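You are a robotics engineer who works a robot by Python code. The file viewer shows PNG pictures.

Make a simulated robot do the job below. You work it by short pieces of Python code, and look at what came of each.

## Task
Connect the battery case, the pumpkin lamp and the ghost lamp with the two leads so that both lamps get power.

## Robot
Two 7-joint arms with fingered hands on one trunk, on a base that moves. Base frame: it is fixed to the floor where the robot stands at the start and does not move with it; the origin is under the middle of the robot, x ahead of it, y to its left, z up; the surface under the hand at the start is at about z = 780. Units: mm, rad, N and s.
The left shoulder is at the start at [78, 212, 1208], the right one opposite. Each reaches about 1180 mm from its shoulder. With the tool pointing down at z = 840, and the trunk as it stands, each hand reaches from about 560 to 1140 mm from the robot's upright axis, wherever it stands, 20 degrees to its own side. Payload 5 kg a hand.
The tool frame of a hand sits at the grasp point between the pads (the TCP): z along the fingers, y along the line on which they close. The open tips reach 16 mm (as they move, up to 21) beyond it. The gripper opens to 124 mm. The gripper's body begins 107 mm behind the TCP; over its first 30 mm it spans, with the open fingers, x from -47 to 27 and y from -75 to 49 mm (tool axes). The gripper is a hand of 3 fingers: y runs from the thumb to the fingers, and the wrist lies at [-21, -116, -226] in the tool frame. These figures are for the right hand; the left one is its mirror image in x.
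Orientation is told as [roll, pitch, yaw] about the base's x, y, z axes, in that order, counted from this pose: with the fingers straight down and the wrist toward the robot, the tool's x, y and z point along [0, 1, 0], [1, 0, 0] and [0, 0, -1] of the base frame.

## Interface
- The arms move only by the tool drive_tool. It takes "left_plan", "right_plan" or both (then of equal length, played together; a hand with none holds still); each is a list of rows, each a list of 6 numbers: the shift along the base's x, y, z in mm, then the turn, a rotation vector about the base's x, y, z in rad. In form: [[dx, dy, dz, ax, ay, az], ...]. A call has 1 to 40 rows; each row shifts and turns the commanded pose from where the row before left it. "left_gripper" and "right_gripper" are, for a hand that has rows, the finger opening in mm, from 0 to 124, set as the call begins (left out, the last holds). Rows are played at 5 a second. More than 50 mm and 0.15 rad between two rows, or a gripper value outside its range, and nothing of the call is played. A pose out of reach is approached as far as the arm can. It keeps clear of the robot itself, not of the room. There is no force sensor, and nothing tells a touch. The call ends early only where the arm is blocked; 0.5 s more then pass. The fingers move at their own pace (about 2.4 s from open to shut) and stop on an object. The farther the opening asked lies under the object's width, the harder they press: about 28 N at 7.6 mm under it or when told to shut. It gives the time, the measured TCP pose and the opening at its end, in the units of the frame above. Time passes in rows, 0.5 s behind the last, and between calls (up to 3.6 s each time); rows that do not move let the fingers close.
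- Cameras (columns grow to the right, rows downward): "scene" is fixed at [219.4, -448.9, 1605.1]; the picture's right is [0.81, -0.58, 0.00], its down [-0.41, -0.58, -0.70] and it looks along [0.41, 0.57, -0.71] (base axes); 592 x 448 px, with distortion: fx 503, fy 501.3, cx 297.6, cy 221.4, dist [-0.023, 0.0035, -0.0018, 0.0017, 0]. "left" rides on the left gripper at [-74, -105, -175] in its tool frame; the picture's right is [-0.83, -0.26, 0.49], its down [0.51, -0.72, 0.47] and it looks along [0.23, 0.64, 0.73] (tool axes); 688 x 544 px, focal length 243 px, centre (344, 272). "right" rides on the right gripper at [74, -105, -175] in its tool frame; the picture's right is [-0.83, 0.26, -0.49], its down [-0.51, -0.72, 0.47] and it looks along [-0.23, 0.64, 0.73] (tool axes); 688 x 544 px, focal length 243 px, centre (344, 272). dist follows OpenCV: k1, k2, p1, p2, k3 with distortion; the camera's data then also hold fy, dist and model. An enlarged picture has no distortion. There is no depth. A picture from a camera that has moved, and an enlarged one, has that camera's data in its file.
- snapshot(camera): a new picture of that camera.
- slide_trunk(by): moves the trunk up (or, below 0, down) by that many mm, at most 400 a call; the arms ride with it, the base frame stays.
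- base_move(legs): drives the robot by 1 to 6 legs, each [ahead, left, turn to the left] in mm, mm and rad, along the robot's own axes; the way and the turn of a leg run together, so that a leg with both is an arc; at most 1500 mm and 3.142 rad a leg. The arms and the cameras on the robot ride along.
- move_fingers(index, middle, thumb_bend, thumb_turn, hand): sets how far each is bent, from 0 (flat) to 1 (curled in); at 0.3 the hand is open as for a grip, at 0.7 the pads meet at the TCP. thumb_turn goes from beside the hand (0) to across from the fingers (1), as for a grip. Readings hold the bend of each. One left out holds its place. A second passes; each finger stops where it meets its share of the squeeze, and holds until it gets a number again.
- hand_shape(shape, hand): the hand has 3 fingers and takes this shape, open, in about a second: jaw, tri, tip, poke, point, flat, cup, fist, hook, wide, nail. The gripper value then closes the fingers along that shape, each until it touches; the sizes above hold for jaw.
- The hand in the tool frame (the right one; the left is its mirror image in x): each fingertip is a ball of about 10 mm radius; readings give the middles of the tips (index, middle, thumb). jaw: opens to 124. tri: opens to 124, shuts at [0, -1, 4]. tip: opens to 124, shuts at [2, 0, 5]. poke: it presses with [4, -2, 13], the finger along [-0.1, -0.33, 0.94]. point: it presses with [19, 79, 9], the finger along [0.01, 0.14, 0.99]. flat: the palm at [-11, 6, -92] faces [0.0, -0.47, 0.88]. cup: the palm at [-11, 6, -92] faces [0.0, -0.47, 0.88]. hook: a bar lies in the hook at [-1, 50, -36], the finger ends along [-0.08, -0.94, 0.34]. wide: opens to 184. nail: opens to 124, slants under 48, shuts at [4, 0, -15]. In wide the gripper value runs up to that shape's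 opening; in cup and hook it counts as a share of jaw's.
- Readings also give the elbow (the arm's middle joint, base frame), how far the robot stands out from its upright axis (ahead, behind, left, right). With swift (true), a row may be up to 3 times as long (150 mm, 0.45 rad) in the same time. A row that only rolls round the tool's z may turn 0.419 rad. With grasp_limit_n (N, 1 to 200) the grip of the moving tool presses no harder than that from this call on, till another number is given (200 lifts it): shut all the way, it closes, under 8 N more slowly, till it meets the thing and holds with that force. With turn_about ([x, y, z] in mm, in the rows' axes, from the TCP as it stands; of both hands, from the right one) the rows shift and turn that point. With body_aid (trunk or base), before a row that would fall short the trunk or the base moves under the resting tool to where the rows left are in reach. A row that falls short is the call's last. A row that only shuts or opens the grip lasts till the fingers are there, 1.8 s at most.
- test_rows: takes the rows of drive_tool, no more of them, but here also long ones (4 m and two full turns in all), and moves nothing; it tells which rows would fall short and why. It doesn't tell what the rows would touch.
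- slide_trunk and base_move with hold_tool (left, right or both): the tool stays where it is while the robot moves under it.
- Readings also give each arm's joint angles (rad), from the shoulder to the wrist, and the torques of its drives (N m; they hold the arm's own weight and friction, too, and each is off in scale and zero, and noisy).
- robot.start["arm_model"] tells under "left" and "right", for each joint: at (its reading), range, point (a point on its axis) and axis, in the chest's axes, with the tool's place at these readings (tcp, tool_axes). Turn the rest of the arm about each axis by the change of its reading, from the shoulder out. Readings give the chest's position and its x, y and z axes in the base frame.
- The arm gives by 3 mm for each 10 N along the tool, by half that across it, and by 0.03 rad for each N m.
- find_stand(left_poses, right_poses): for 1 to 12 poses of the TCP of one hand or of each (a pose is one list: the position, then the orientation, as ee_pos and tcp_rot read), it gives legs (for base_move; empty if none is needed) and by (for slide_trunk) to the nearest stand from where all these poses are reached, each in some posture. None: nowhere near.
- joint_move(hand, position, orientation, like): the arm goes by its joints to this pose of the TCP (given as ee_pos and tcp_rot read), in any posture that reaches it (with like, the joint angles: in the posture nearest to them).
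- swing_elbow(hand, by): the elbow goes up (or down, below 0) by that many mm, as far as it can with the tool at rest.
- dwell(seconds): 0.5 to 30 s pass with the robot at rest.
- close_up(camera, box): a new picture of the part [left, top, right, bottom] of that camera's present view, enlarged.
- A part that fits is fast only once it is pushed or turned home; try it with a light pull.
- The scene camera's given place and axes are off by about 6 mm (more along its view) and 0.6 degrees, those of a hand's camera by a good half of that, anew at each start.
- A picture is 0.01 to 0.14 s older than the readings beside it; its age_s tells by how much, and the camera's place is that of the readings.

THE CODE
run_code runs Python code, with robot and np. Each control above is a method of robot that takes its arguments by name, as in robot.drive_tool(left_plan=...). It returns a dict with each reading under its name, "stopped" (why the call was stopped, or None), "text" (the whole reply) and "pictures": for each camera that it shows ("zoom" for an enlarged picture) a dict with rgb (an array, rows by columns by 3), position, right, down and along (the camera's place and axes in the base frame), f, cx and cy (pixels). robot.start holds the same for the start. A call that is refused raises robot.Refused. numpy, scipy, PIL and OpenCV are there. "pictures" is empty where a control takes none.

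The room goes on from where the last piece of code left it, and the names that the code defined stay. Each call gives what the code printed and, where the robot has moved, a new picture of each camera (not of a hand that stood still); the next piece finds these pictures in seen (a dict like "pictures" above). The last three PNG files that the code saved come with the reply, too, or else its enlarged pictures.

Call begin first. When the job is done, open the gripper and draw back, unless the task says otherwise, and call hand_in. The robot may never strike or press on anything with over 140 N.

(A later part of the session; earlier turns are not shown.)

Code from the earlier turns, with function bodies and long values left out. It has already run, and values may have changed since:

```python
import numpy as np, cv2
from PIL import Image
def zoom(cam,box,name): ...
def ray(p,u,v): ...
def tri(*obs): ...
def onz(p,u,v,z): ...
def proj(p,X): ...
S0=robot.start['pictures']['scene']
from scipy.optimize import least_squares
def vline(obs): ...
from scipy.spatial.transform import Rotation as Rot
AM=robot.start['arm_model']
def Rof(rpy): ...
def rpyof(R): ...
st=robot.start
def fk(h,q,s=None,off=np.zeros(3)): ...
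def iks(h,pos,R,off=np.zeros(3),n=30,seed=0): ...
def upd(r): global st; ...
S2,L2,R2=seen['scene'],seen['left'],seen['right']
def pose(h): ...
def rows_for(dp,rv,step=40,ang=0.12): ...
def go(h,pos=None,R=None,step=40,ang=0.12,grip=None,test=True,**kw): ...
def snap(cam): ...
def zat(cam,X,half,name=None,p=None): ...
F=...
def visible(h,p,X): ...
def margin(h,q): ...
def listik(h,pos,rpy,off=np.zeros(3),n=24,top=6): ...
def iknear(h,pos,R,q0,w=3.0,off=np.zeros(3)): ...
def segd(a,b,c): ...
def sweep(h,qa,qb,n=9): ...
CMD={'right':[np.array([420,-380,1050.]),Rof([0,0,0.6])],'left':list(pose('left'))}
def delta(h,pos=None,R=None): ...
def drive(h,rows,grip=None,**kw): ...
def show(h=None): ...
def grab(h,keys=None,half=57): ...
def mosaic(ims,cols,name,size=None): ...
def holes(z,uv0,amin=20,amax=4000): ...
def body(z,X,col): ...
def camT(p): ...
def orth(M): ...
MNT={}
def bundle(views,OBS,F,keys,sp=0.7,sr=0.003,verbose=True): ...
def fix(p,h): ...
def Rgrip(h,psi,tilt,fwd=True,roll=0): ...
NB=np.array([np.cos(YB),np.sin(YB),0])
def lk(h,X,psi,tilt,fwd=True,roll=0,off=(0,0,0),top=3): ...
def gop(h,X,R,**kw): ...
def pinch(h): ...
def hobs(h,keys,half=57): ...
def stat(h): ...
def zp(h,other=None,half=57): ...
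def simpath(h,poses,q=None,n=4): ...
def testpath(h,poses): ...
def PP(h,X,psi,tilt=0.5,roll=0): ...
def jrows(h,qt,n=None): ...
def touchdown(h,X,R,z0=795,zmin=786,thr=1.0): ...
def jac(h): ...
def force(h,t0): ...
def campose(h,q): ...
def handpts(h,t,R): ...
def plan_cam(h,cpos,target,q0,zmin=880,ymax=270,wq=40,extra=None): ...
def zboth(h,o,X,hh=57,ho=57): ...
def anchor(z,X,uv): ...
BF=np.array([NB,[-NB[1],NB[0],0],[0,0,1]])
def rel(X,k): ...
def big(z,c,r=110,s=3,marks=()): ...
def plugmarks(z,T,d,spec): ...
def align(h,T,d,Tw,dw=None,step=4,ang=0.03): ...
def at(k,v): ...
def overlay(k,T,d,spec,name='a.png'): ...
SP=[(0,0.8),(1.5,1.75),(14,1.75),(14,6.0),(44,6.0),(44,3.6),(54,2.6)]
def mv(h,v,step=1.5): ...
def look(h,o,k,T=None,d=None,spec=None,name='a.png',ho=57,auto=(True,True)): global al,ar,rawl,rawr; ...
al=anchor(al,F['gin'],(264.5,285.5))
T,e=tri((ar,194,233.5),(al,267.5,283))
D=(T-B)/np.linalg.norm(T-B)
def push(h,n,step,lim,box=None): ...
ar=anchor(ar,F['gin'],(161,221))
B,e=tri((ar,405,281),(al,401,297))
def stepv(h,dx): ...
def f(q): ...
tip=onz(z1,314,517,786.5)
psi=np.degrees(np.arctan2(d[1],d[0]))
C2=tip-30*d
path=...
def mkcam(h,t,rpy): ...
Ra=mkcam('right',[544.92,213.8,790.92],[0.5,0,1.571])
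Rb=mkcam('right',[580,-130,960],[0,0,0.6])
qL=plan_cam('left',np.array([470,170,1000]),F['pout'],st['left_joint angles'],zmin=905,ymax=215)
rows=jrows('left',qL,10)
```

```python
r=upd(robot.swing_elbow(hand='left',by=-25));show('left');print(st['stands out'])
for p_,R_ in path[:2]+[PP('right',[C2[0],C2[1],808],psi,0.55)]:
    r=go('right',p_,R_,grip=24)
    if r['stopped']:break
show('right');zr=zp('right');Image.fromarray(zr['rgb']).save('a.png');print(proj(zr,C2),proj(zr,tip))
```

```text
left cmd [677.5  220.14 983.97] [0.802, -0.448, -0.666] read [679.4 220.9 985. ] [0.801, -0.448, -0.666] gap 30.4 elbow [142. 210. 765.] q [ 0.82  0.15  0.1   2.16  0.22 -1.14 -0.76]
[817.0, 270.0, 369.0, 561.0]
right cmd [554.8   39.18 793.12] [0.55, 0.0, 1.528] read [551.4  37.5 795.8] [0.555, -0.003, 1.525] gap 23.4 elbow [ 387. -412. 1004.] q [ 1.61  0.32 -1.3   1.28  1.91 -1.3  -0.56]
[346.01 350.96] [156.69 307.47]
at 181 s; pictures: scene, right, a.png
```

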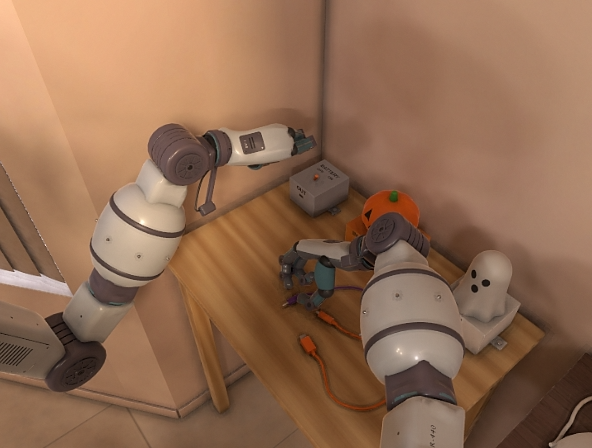

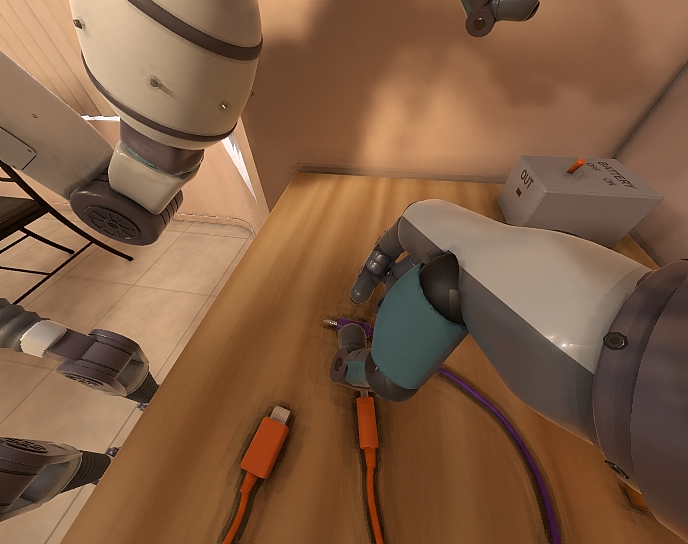

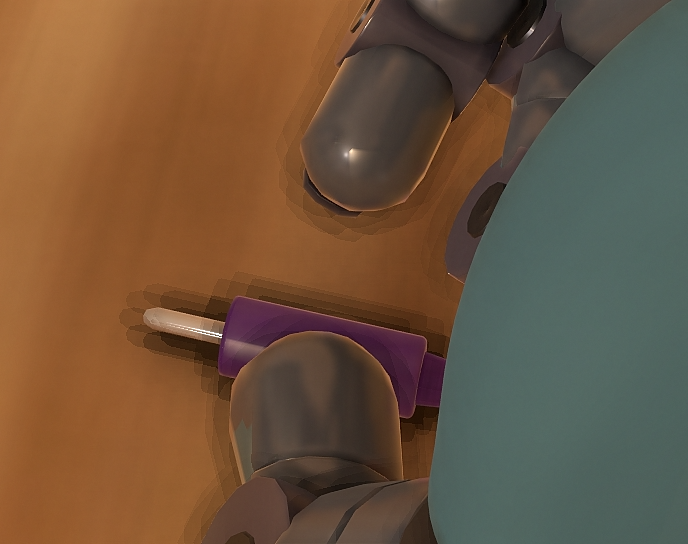

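```python
tip=onz(zr,144,317,786.3);bk=onz(zr,419,377,786.3);d=(tip-bk)/np.linalg.norm(tip-bk);psi=np.degrees(np.arctan2(d[1],d[0]));C2=tip-31*d;print(psi,C2,np.linalg.norm(tip-bk))
Rg=Rgrip('right',np.radians(psi),0.55)
touchdown('right',C2,Rg,zmin=787)
ims=[zp('right')['rgb']]
drive('right',[[0]*6]*7,0,grasp_limit_n=6);stat('right');ims.append(zp('right')['rgb'])
drive('right',[[0,0,3,0,0,0]]*2);drive('right',[[0]*6]*4,0,grasp_limit_n=15);stat('right');ims.append(zp('right')['rgb'])
drive('right',[[0,0,8,0,0,0]]*3);stat('right');ims.append(zp('right')['rgb'])
mosaic(ims,2,'a.png')
```

```text
178.3044169826769 [558.73  37.46 786.3 ] 42.887094072387995
z 793.5 F [0.58 0.46 0.52]
z 792.0 F [0.62 0.14 0.53]
z 790.5 F [ 0.6  -0.27  0.97]
z 789.0 F [0.28 0.18 0.37]
z 787.5 F [ 1.73 -1.13  4.4 ]
pinch [558.73  37.46 787.5 ] fk-cmd [-2.51  0.93  2.56] rd-cmd [-1.5  -0.79  2.18] tau [39.77 -2.38 11.45  5.96  0.69  0.03  0.04] tips [5.9, 10.6, -14.1] [2.9, -16.0, -17.0] gap 5.4
pinch [558.73  37.46 793.5 ] fk-cmd [-2.01 -0.01 -0.25] rd-cmd [-1.4  -0.09 -0.22] tau [41.81 -2.55 12.63  6.69  1.16 -0.09  0.16] tips [5.9, 10.6, -14.1] [3.2, -15.8, -17.6] gap 3.0
pinch [558.73  37.46 817.5 ] fk-cmd [-2.56  0.47  1.21] rd-cmd [-2.    0.51  1.48] tau [41.9  -1.79 12.91  6.22  1.25 -0.11  0.18] tips [5.9, 10.6, -14.1] [3.2, -15.8, -17.6] gap 3.0
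at 191 s; pictures: scene, right, a.png
```

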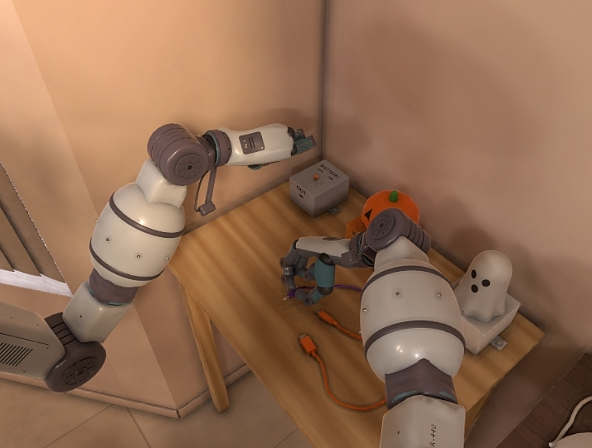

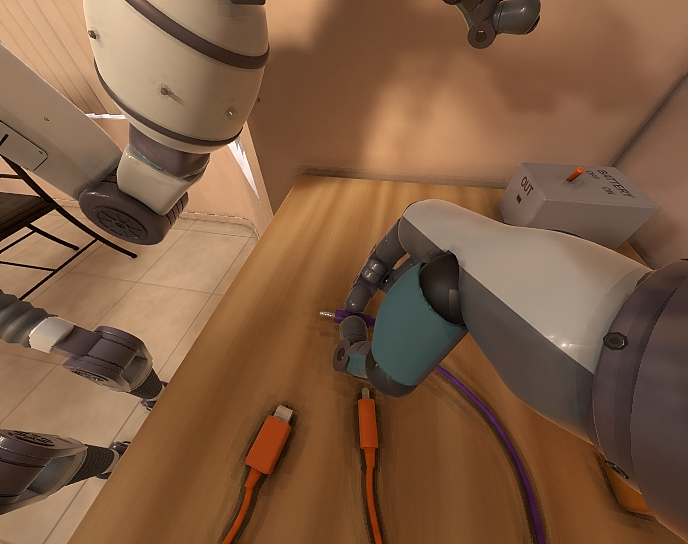

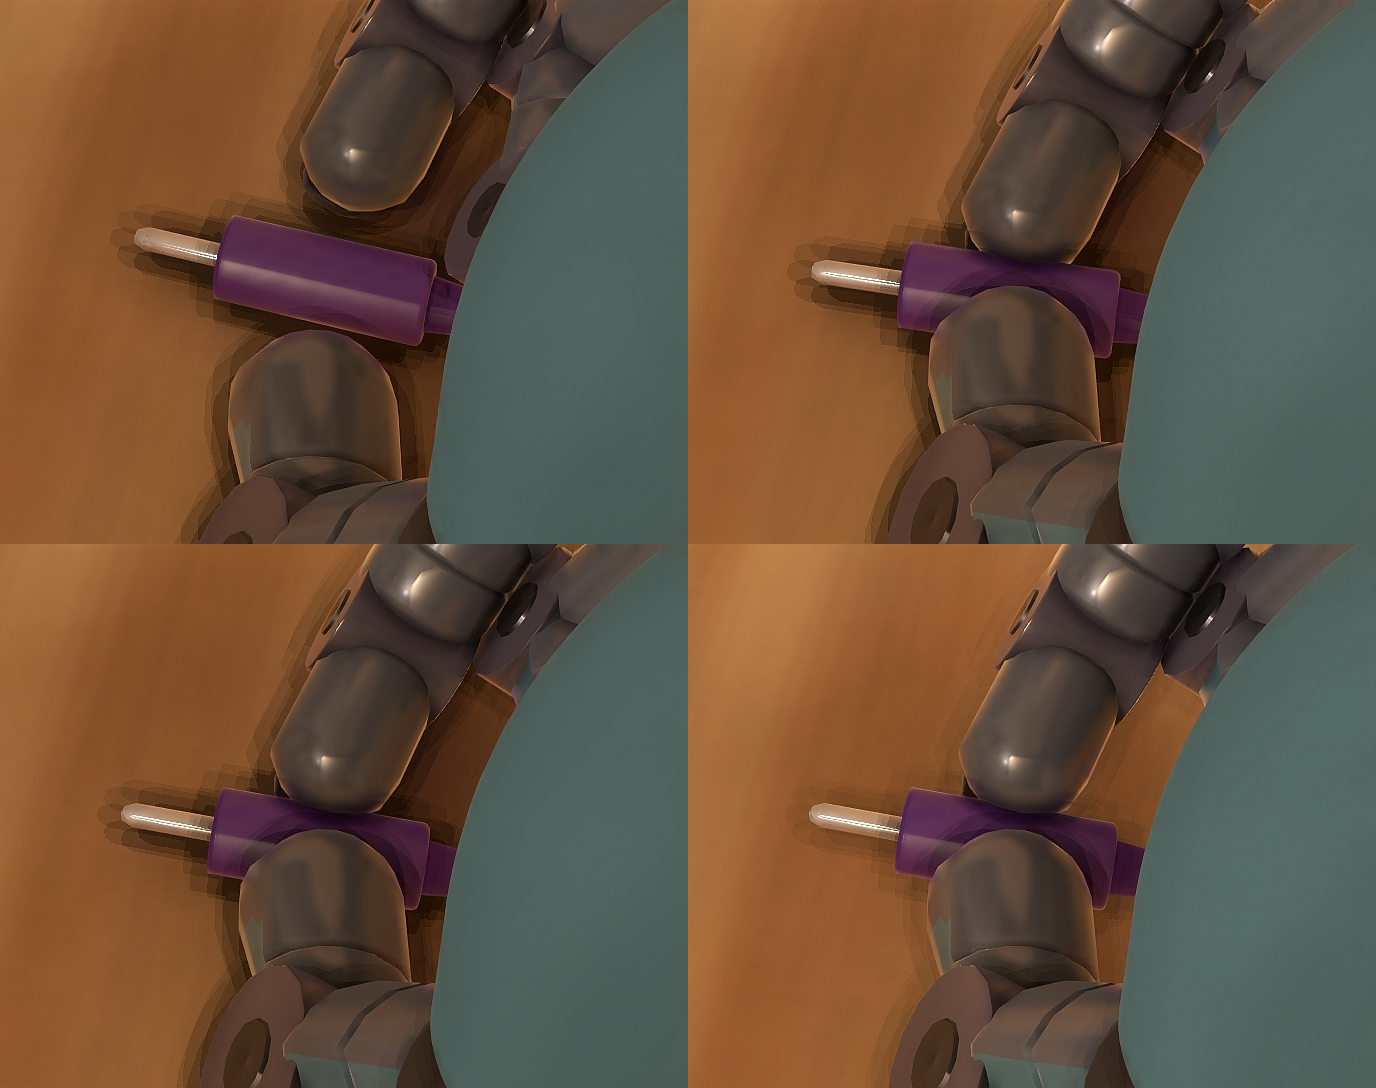

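```python
pl=np.array([onz(L2,*uv,783) for uv in [(428,463),(420,435),(404,410),(396,385),(402,358),(430,340),(465,335),(487,350),(505,375),(520,402),(537,422)]]);print('cable',np.linalg.norm(np.diff(pl,axis=0),axis=1).sum())
ims=[]
for p_,R_ in [PP('right',[575,40,845],170,0.55),PP('right',[625,35,850],105,0.55),PP('right',[660,15,845],55,0.55,0.15),PP('right',[680,-14,830],5,0.55,0.35)]:
    r=go('right',p_,R_,step=12,ang=0.07)
    ims+=[snap('left')['rgb'],snap('right')['rgb']]
    if r['stopped']:break
show('right');stat('right');mosaic(ims[2:6],2,'a.png');Image.fromarray(ims[-2]).save('b.png');Image.fromarray(zp('right')['rgb']).save('c.png')
```

```text
cable 395.7131550675123
right cmd [683.97  -8.53 816.02] [0.55, 0.35, -1.484] read [681.   -8.1 816.6] [0.548, 0.35, -1.485] gap 3.0 elbow [ 340. -353.  910.] q [ 1.37  0.19 -1.05  1.64  0.26 -1.93  2.69]
pinch [680. -14. 830.] fk-cmd [-4.45 -0.1   0.55] rd-cmd [-2.97  0.43  0.58] tau [36.95 -6.12  9.1   9.33 -1.32 -0.38  0.11] tips [5.9, 10.6, -14.1] [4.1, -15.5, -17.5] gap 3.0
at 202 s; pictures: scene, right, a.png, b.png, c.png
```

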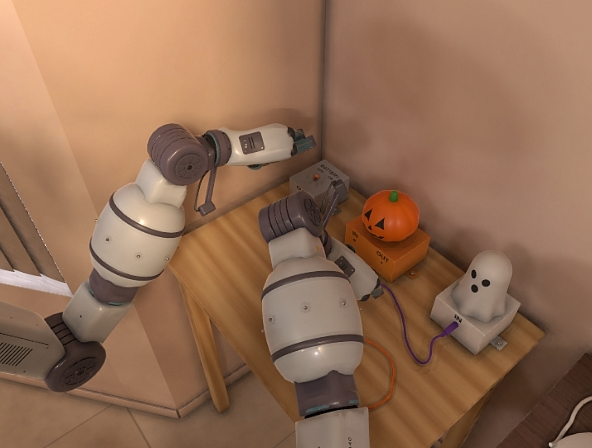

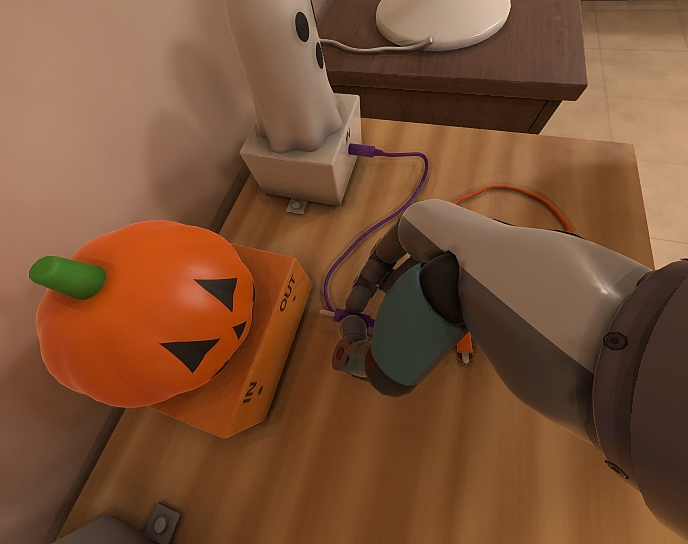

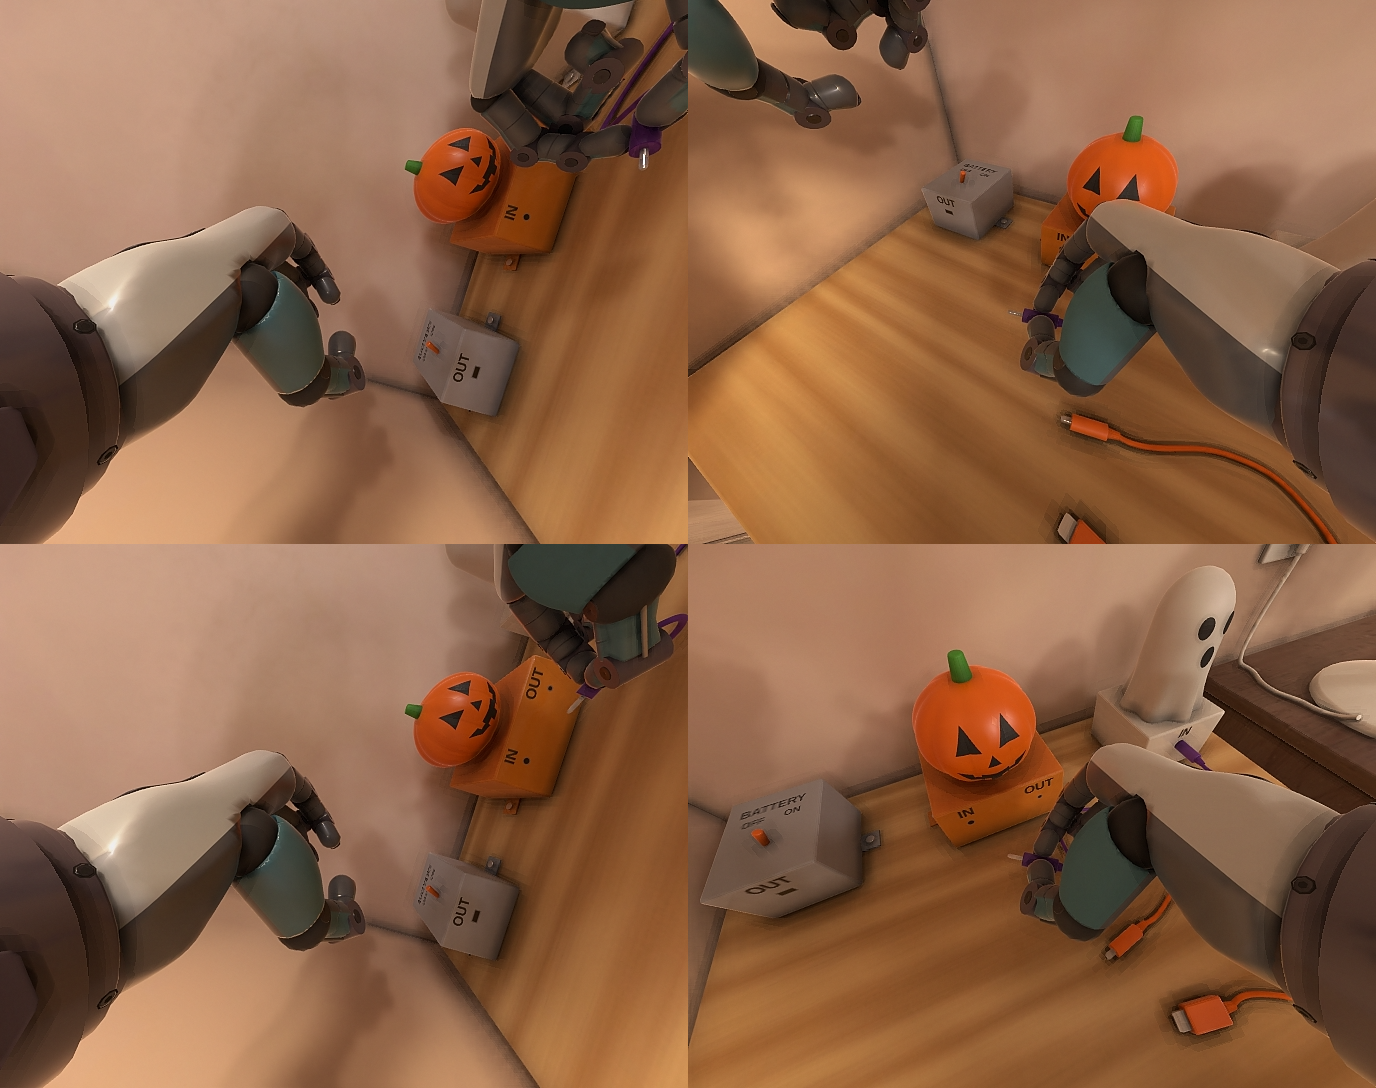

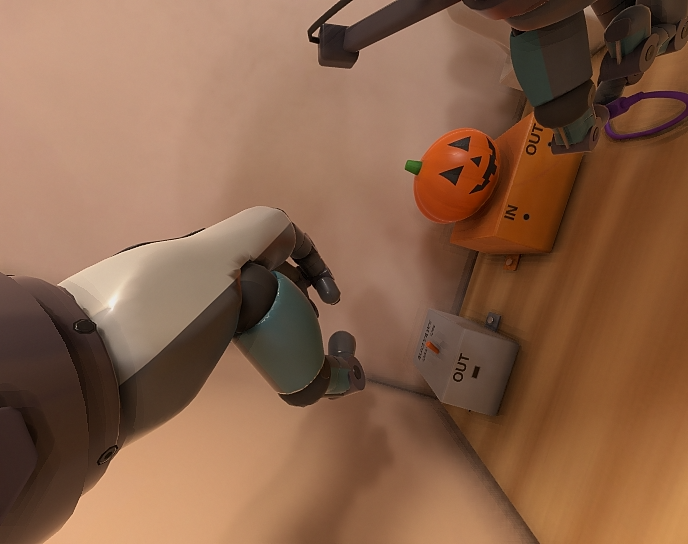

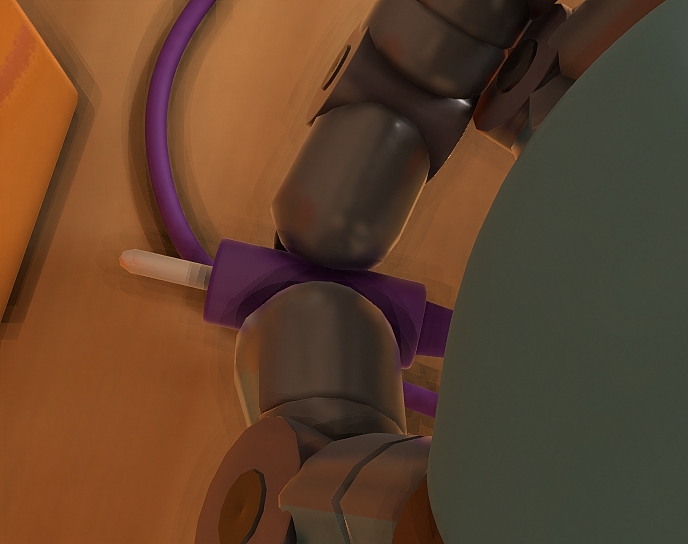

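```python
def boxd(p,lo,hi):
    d=np.maximum(np.array(lo)-p,p-np.array(hi));return np.linalg.norm(np.maximum(d,0))+min(d.max(),0)
def obst(p):
    return min(p[2]-781,boxd(p,[722,200,770],[836,295,868]),boxd(p,[730,-45,770],[850,100,850]),np.linalg.norm(p-[794,31,895])-62,boxd(p,[742,-255,770],[850,-148,960]),345+0.0436*(p[0]-307)-p[1],880-p[0])
def plan_view(h,target,az,el,dist,q0,avoid=(),ymax=225,wq=15,clear=35):
    lo,hi=np.array(AM[h]['range']).T;lo=lo+0.2;hi=hi-0.2;q0=np.array(q0);s=1 if h=='left' else -1
    def info(q):
        c,Rc,t,R,P_=campose(h,q);v=c-target;D_=np.linalg.norm(v)
        a=np.degrees(np.arctan2(s*v[1],-v[0]));e=np.degrees(np.arcsin(v[2]/D_));d=Rc.T@(-v);return c,t,R,P_,D_,a,e,s*243*d[0]/d[2],243*d[1]/d[2]
    def f(q):
        c,t,R,P_,D_,a,e,u,v=info(q);H=handpts(h,t,R)
        res=[[12*max(0,az-a),15*max(0,e-el),max(0,D_-dist)*0.7,2*max(0,u-260),2*max(0,110-u),2*max(0,abs(v)-170)],
             [5*max(0,clear-obst(p)) for p in H],[5*max(0,75-obst(P_[5]))],wq*(q-q0)]
        if h=='left':res.append(5*np.maximum(0,P_[3:5,1]-ymax))
        fa=[P_[4]+k*(P_[5]-P_[4]) for k in (0.2,0.4,0.6)];res.append([5*max(0,105-(obst(p) if p[0]>330 else 345+max(0,307-p[0])*0.7-p[1])) for p in fa])
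        for X,r_ in avoid:res.append(5*np.maximum(0,r_-np.linalg.norm(np.r_[H,P_[5:]]-X,axis=1)))
        return np.concatenate(res)
    best=None;rng=np.random.default_rng(1)
    for k in range(6):
        r=least_squares(f,np.clip(q0+(k>0)*rng.normal(0,.3,7),lo+.01,hi-.01),bounds=(lo,hi),max_nfev=80)
        if best is None or r.cost<best.cost:best=r
    c,t,R,P_,D_,a,e,u,v=info(best.x)
    print('q',best.x,'cam',c.round(),'dist %.0f az %.0f el %.0f px %.0f %.0f'%(D_,a,e,344+s*u,272+v),'tcp',t.round(),rpyof(R),'elbow',P_[3].round(),'wrist',P_[5].round(),'clear',min(obst(p) for p in handpts(h,t,R)).round());return best.x
t,R=CMD['right'];av=[(t+R@[-21,-116,-226]+dx*NB,140) for dx in (0,45)]+[(t+R@[74,-105,-175]+dx*NB,80) for dx in (0,45)]+[(t+R@[-10,-30,-107]+20*NB,110)]
qL=plan_view('left',F['pout']-15*NB,52,22,340,st['left_joint angles'],av)
sweep('left',st['left_joint angles'],qL,4)
```

```text
q [ 0.93  0.07  0.24  1.83  0.54 -1.22 -1.31] cam [537. 223. 940.] dist 322 az 52 el 22 px 454 102 tcp [752. 221. 900.] [ 0.78 -0.28 -0.98] elbow [193. 173. 787.] wrist [ 544.  272. 1037.] clear 35.0
0.00 tcp [677. 221. 986.] wrist [ 445.  215. 1090.] elbow [141. 209. 768.] fan 681 [ 0.81 -0.45 -0.66]
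0.33 tcp [704. 227. 955.] wrist [ 480.  236. 1075.] elbow [159. 197. 773.] fan 691 [ 0.79 -0.36 -0.75]
0.67 tcp [729. 226. 925.] wrist [ 513.  255. 1058.] elbow [176. 185. 779.] fan 698 [ 0.78 -0.3  -0.86]
1.00 tcp [752. 221. 900.] wrist [ 544.  272. 1037.] elbow [193. 173. 787.] fan 700 [ 0.78 -0.28 -0.98]
at 202 s; pictures: none, as the robot has not moved
```

```python
qL=plan_view('left',F['pout']-15*NB,47,22,350,st['left_joint angles'],av,clear=55)
sweep('left',st['left_joint angles'],qL,3)
def left_to(qL,n=3,ymax=225):
    for i in range(n):
        q=np.array(st['left_joint angles']);qt=q+(qL-q)/(n-i)
        rows=jrows('left',qt,4);r=drive('left',rows)
        if r['stopped']:return
        e=fk('left',st['left_joint angles'])[2][3];et=fk('left',qt)[2][3]
        print('elbow',e.round(),et.round(),st['stands out'][2]+st['robot x, y, heading'][1])
        if e[1]>et[1]+15:
            upd(robot.swing_elbow(hand='left',by=float(min(-3,et[2]-e[2]))));print('  ->',np.round(st['left_elbow']))
```

```text
q [ 0.83  0.11  0.19  1.9   0.5  -0.88 -0.92] cam [534. 188. 930.] dist 297 az 47 el 22 px 595 102 tcp [748. 229. 920.] [ 0.7  -0.6  -0.71] elbow [146. 193. 767.] wrist [ 512.  262. 1008.] clear 55.0
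0.00 tcp [677. 221. 986.] wrist [ 445.  215. 1090.] elbow [141. 209. 768.] fan 681 [ 0.81 -0.45 -0.66]
0.50 tcp [715. 223. 953.] wrist [ 481.  239. 1052.] elbow [144. 201. 767.] fan 688 [ 0.76 -0.51 -0.71]
1.00 tcp [748. 229. 920.] wrist [ 512.  262. 1008.] elbow [146. 193. 767.] fan 703 [ 0.7  -0.6  -0.71]
at 202 s; pictures: none, as the robot has not moved
```

```python
left_to(qL,4)
p_,R_=PP('right',F['pout']-45*NB+[3,-6,3],-1.5,0.52,0.4)
go('right',p_,R_,step=6,ang=0.04);show()
OFFS=[np.zeros(2),np.zeros(2)]
rawr,rawl=zboth('right','left',F['pout']-20*NB)
Image.fromarray(rawr['rgb']).save('a.png');Image.fromarray(rawl['rgb']).save('b.png')
for z in (rawr,rawl):print(proj(z,F['pout']),holes(z,proj(z,F['pout']))[:1])
```

```text
elbow [141. 239. 772.] [143. 204. 766.] 317.6
  -> [143. 216. 771.]
elbow [139. 243. 774.] [146. 208. 769.] 327.6
  -> [137. 244. 775.]
elbow [138. 248. 774.] [144. 218. 770.] 340.6
  -> [136. 247. 776.]
elbow [137. 250. 775.] [148. 192. 767.] 348.6
  -> [142. 228. 773.]
left cmd [749.22 228.1  917.97] [0.701, -0.603, -0.708] read [750.3 230.3 918.3] [0.698, -0.596, -0.706] gap 30.4 elbow [142. 228. 773.] q [ 0.82  0.19  0.13  1.9   0.49 -0.84 -0.82]
right cmd [698.67 -14.12 808.17] [0.52, 0.4, -1.597] read [695.6 -14.2 809.2] [0.521, 0.401, -1.597] gap 3.0 elbow [ 337. -335.  905.] q [ 1.36  0.16 -0.99  1.58  0.27 -1.93  2.75]
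[208.33 251.65] [(np.float64(32.794209884759674), np.float64(175.8740740740741), np.float64(246.94074074074075), 135)]
[194.8  390.16] [(np.float64(33.02452574170863), np.float64(183.4433734939759), np.float64(421.1722891566265), 830)]
at 210 s; pictures: scene, right, left, a.png, b.png
```

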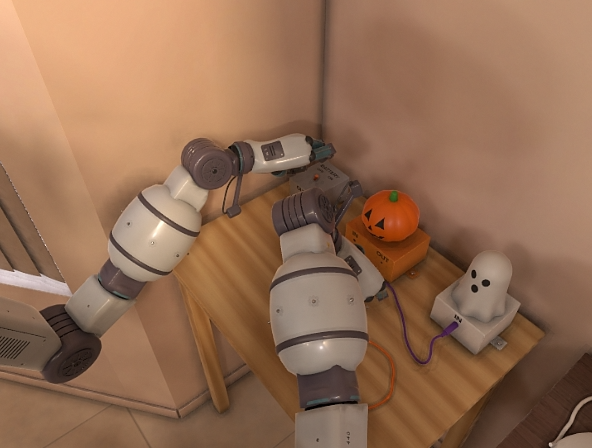

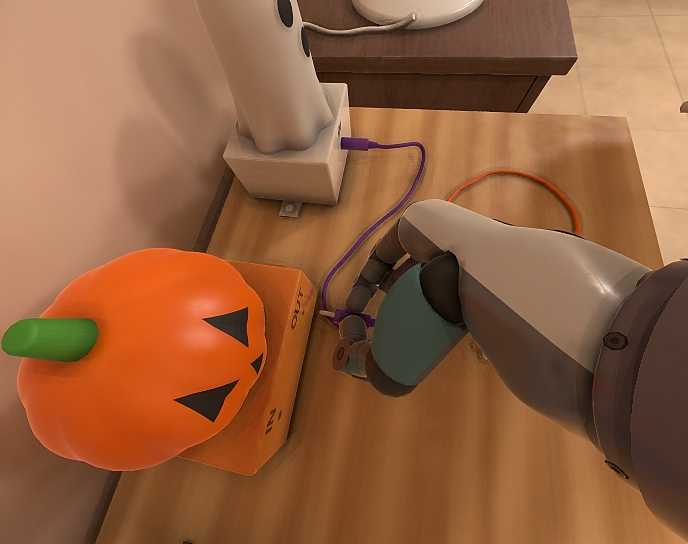

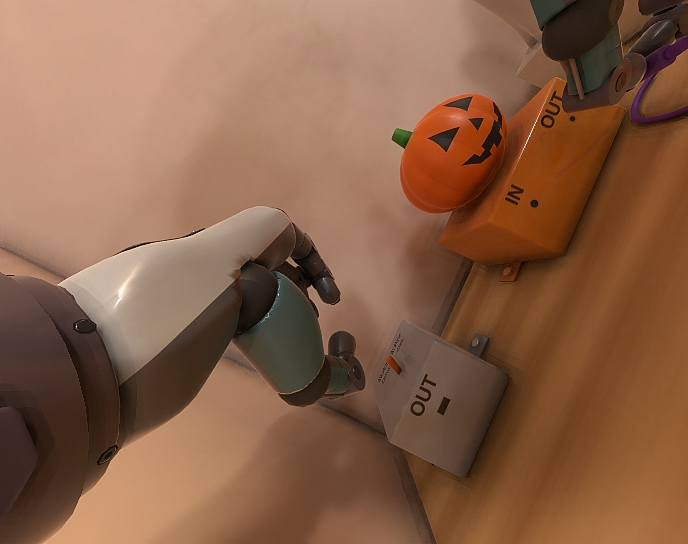

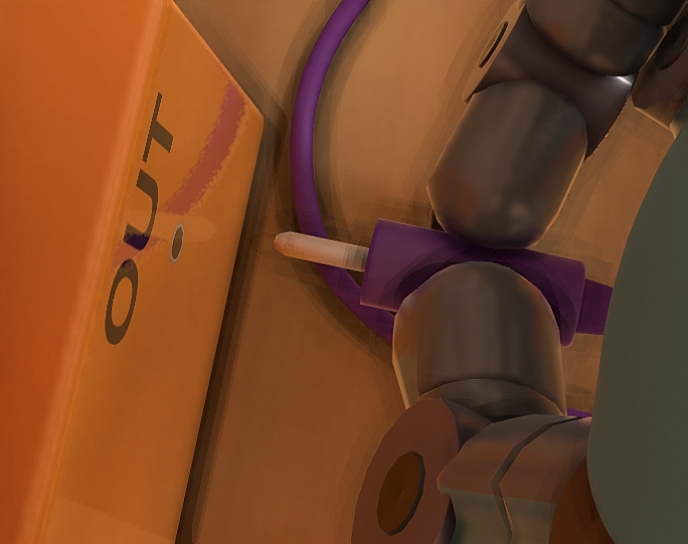

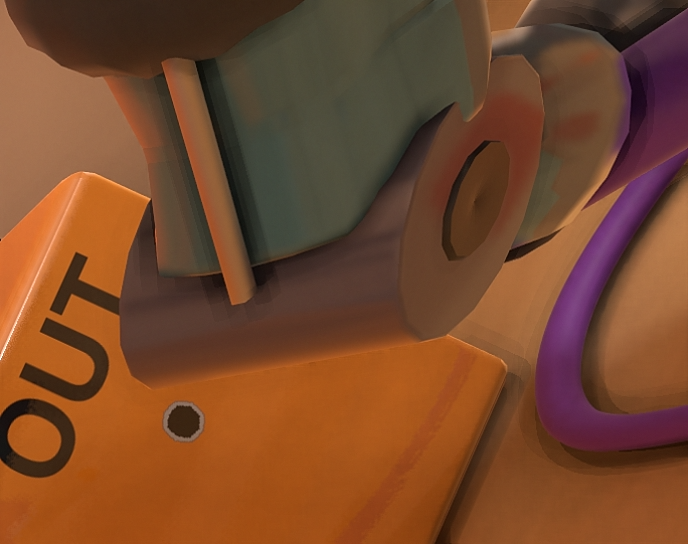

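```python
def rollabout(h,X,a,d=None):
    d=NB if d is None else d
    t,R=CMD[h];Rm=Rot.from_rotvec(d*a).as_matrix();return X+Rm@(t-X),Rm@R
Xp=pinch('right')+[0,3,-4]
p_,R_=rollabout('right',Xp,0.2);simpath('right',[(p_,R_),(p_+32*NB,R_)]);testpath('right',[(p_,R_),(p_+32*NB,R_)])
go('right',p_,R_,step=4,ang=0.04);show('right')
rawr,rawl=zboth('right','left',F['pout']-20*NB,ho=80)
Image.fromarray(rawr['rgb']).save('a.png');Image.fromarray(rawl['rgb']).save('b.png')
for z in (rawr,rawl):print(proj(z,F['pout']),holes(z,proj(z,F['pout']))[:1])
```

```text
[699. -12. 809.] [ 1.3   0.19 -0.89  1.63  0.35 -1.81  2.76] e 0.0 m 0.19 elbow [ 320. -354.  887.] wrist [ 571.  -18. 1029.]
[731. -11. 809.] [ 1.33  0.17 -0.88  1.53  0.35 -1.77  2.73] e 0.0 m 0.24 elbow [ 333. -343.  900.] wrist [ 603.  -16. 1029.]
every row is in reach
right cmd [698.59 -12.22 808.88] [0.503, 0.599, -1.605] read [697.2 -12.1 809.6] [0.505, 0.597, -1.607] gap 3.0 elbow [ 318. -355.  888.] q [ 1.3   0.19 -0.89  1.63  0.35 -1.82  2.77]
[209.16 253.31] [(np.float64(24.410332422548446), np.float64(185.0672268907563), np.float64(249.36974789915968), 119)]
[237.69 356.2 ] [(np.float64(24.357824847652793), np.float64(229.2174940898345), np.float64(379.0401891252955), 423)]
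at 212 s; pictures: scene, right, a.png, b.png
```

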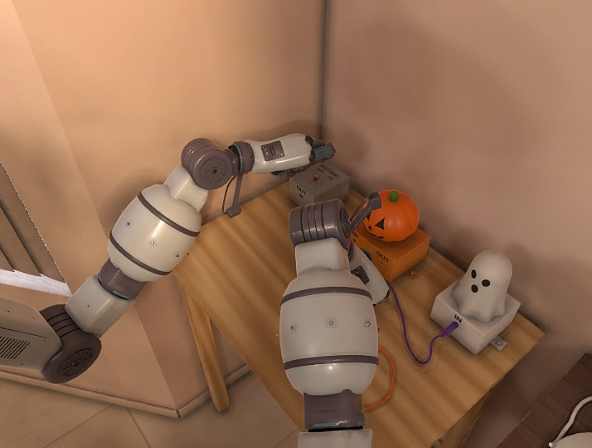

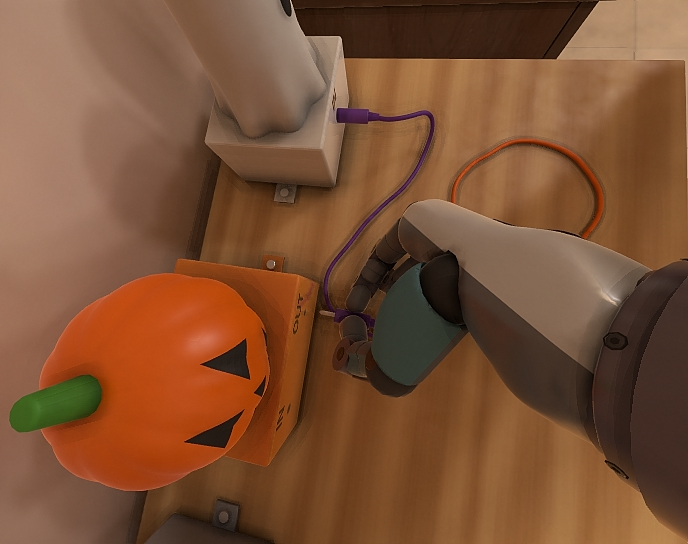

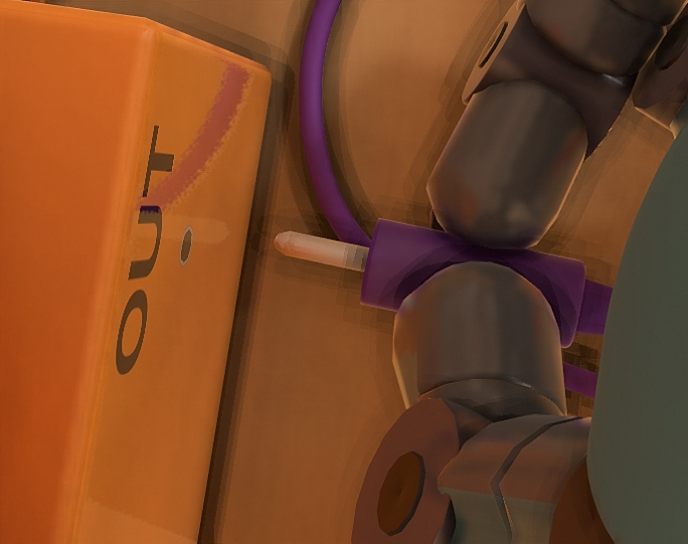

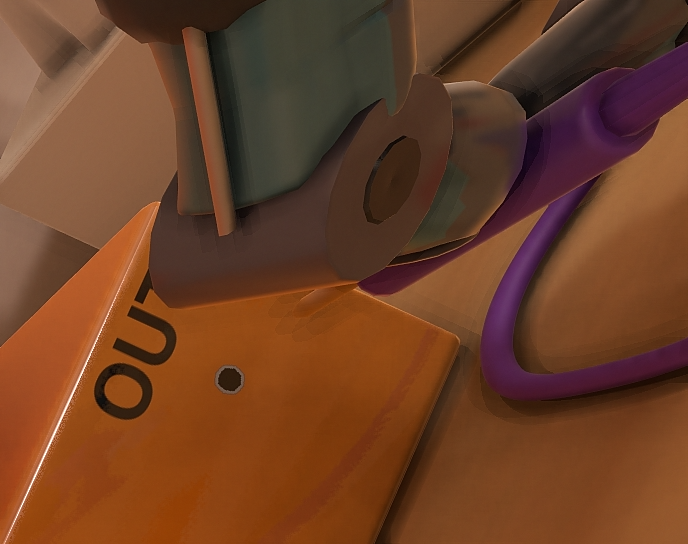

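```python
def overlay(k,T,d,spec,name='a.png'):
    ims=[]
    for z in (ar,al):
        a=proj(z,F[k]);b=proj(z,T-(spec[4][0]+3)*d);c=(a+b)/2;r=int(max(abs(a[0]-b[0])/2+50,(abs(a[1]-b[1])/2+45)/0.6));print('tip px',proj(z,T),'back px',proj(z,T-spec[4][0]*d))
        ims.append(big(z,c,r,max(2,int(1350/2/r)),plugmarks(z,T,d,spec)+[proj(z,F[k])]))
    mosaic(ims,1,name)
def meas(k,hr,hl,tr,tl,br,bl,spec=None):
    global ar,al,T,D,B
    ar=anchor(rawr,F[k],hr);al=anchor(rawl,F[k],hl);OFFS[0]=np.array(hr)-proj(rawr,F[k]);OFFS[1]=np.array(hl)-proj(rawl,F[k])
    T,e=tri((ar,*tr),(al,*tl));print('tip',rel(T,k),e)
    B,e=tri((ar,*br),(al,*bl));D=(T-B)/np.linalg.norm(T-B);print('back',rel(B,k),e,np.linalg.norm(T-B),'dir',np.round(BF@D,3).tolist())
    if spec:overlay(k,T,D,spec)
meas('pout',(186.5,245.5),(229.2,379.5),(274,239),(297,308),(576,303),(620,108),SP)
```

```text
tip [-13.07  -3.24   1.85] [0.29, 0.29]
back [-55.7   -0.79  -2.22] [0.28, 0.28] 42.88966363352646 dir [0.994, -0.057, 0.095]
tip px [275.87 238.07] back px [581.94 305.52]
tip px [295.05 309.62] back px [633.79  98.6 ]
at 212 s; pictures: a.png
```

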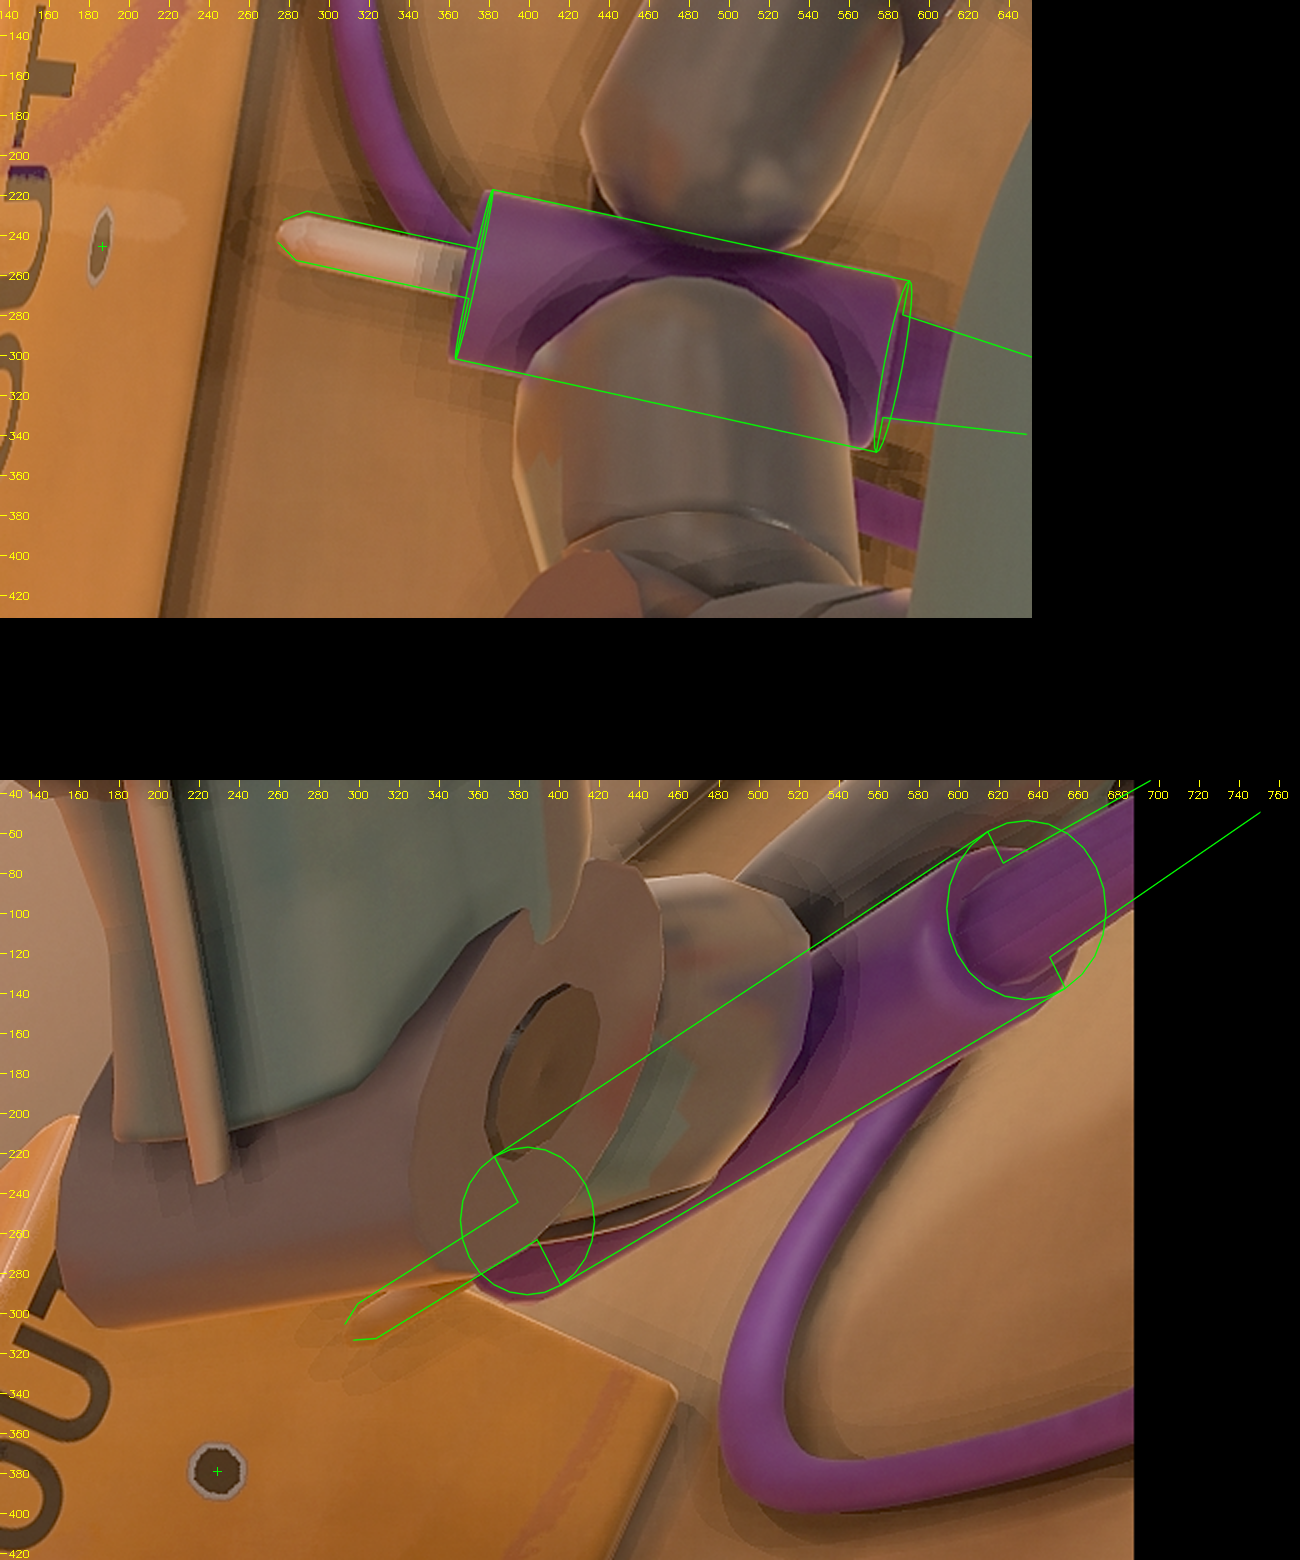

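```python
SP=[(0,0.8),(1.5,1.75),(13.5,1.75),(13.5,6.0),(43.3,6.0),(43.3,3.6),(53,2.6)]
drive('right',[[0]*6]*4,0,grasp_limit_n=22)
align('right',T,D,at('pout',[-4,0,0]));show('right')
look('right','left','pout',at('pout',[-4,0,0]),NB,SP,ho=80)
```

```text
right cmd [706.34 -10.1  809.44] [0.389, 0.592, -1.612] read [703.2 -10.7 810.3] [0.392, 0.594, -1.607] gap 1.7 elbow [ 332. -348.  900.] q [ 1.33  0.17 -0.87  1.57  0.43 -1.84  2.68]
hole [187.69 238.06]
hole auto [  1.2 228.9 378.3 395. ]
hole [228.88 378.32]
tip px [215.25 244.12] back px [516.44 310.34]
tip px [248.83 363.69] back px [531.26 156.56]
at 214 s; pictures: scene, right, a.png
```

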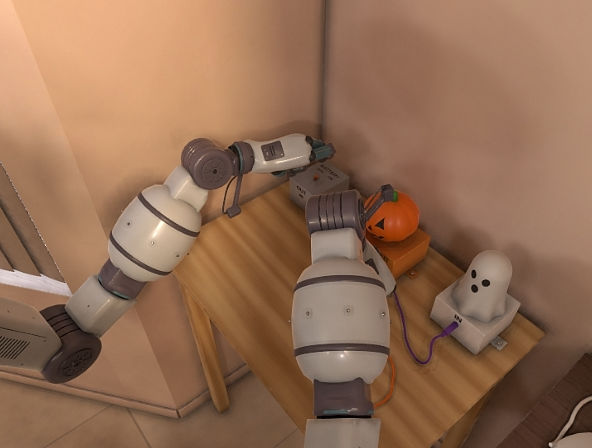

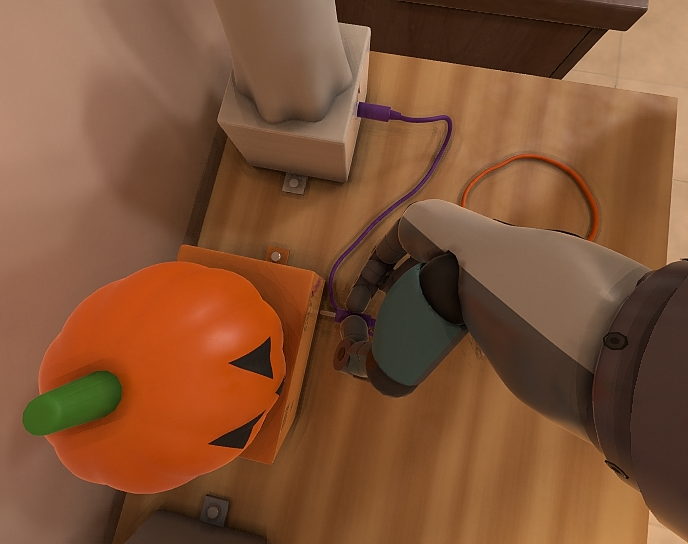

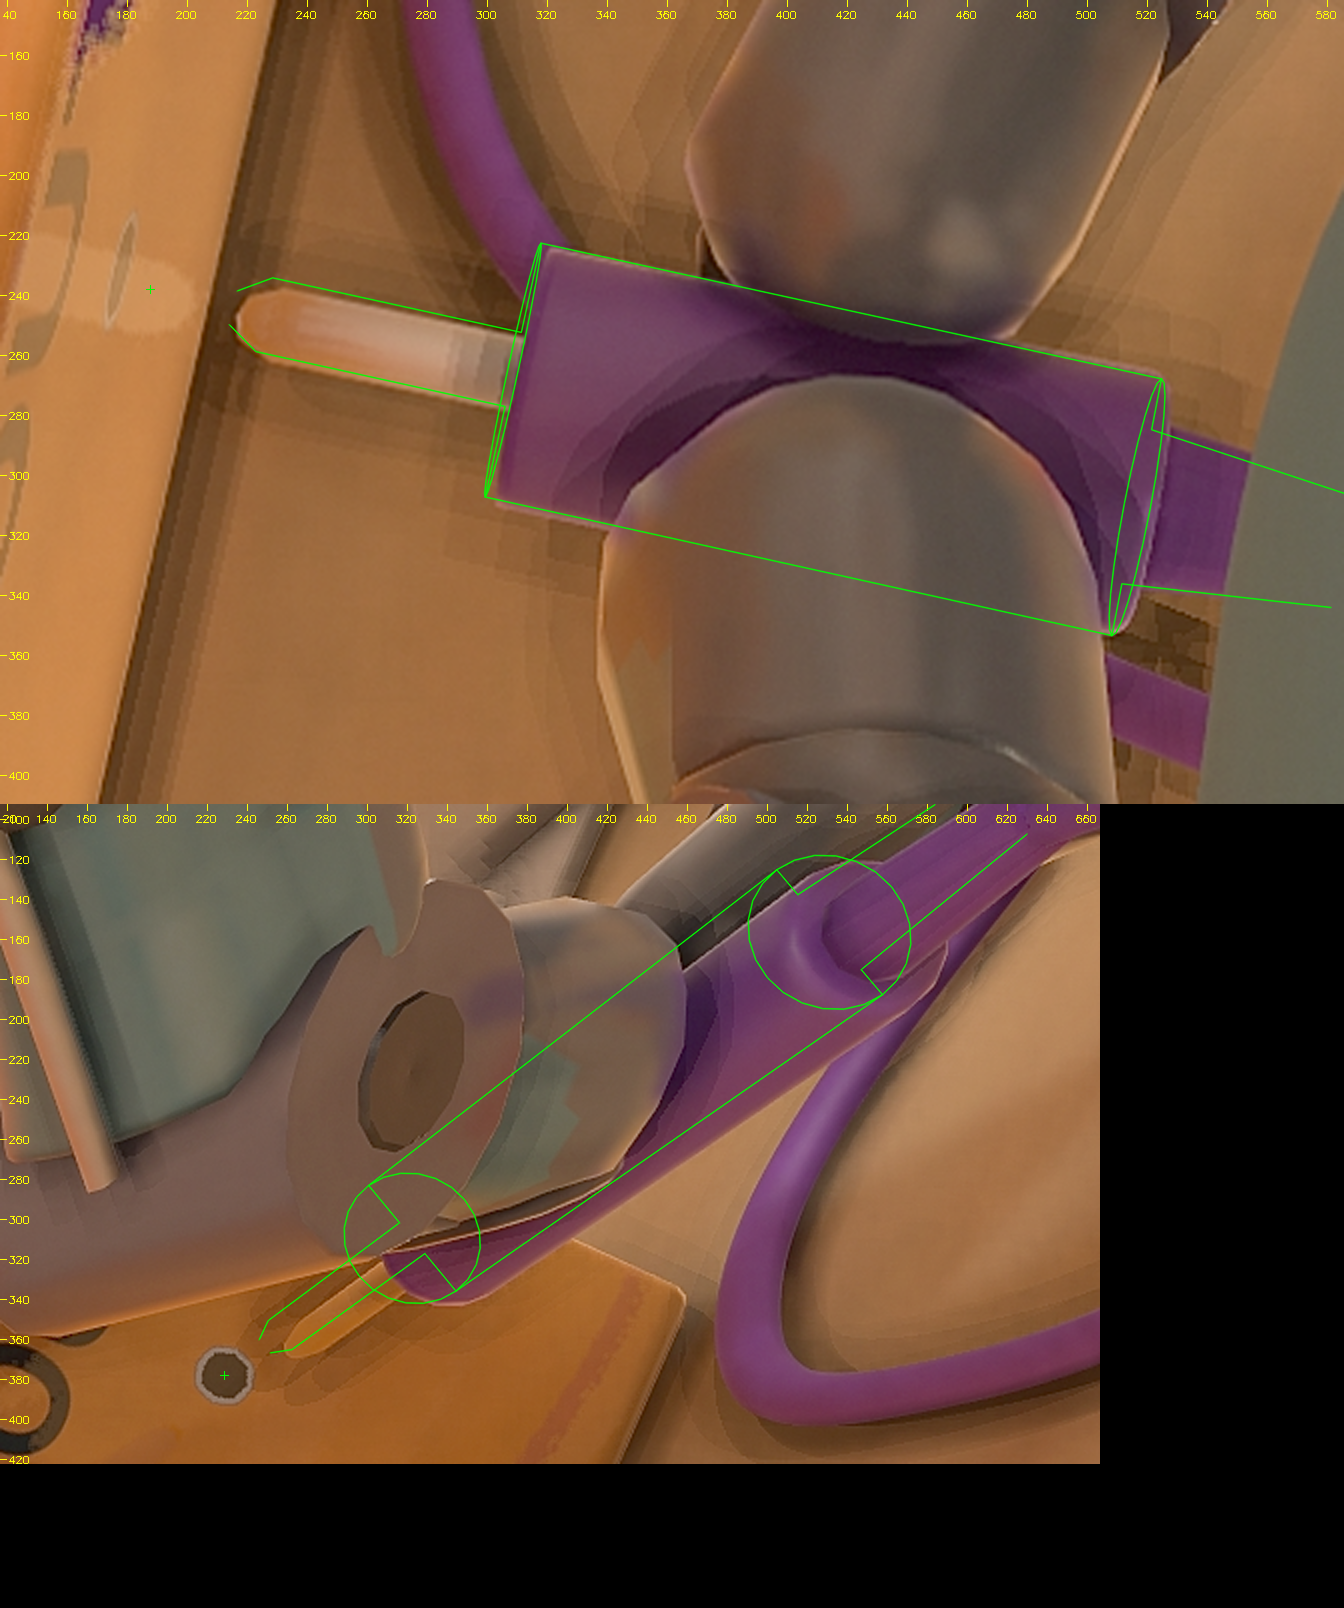

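```python
meas('pout',(178,231.5),(228.9,378.3),(216.5,249),(262,365),(520,310),(551,159))
align('right',T,D,at('pout',[-1.7,0,0]),step=2,ang=0.015)
look('right','left','pout',at('pout',[-1.7,0,0]),NB,SP,ho=80,auto=(False,False))
```

```text
tip [-5.81  1.27 -1.21] [0.08, 0.08]
back [-49.12   0.84  -1.63] [0.48, 0.48] 43.31138499109934 dir [1.0, 0.01, 0.01]
hole [175.09 234.16]
hole [228.9 378.3]
tip px [186.8  236.61] back px [486.57 299.26]
tip px [237.28 372.15] back px [512.35 170.42]
at 215 s; pictures: scene, right, a.png
```

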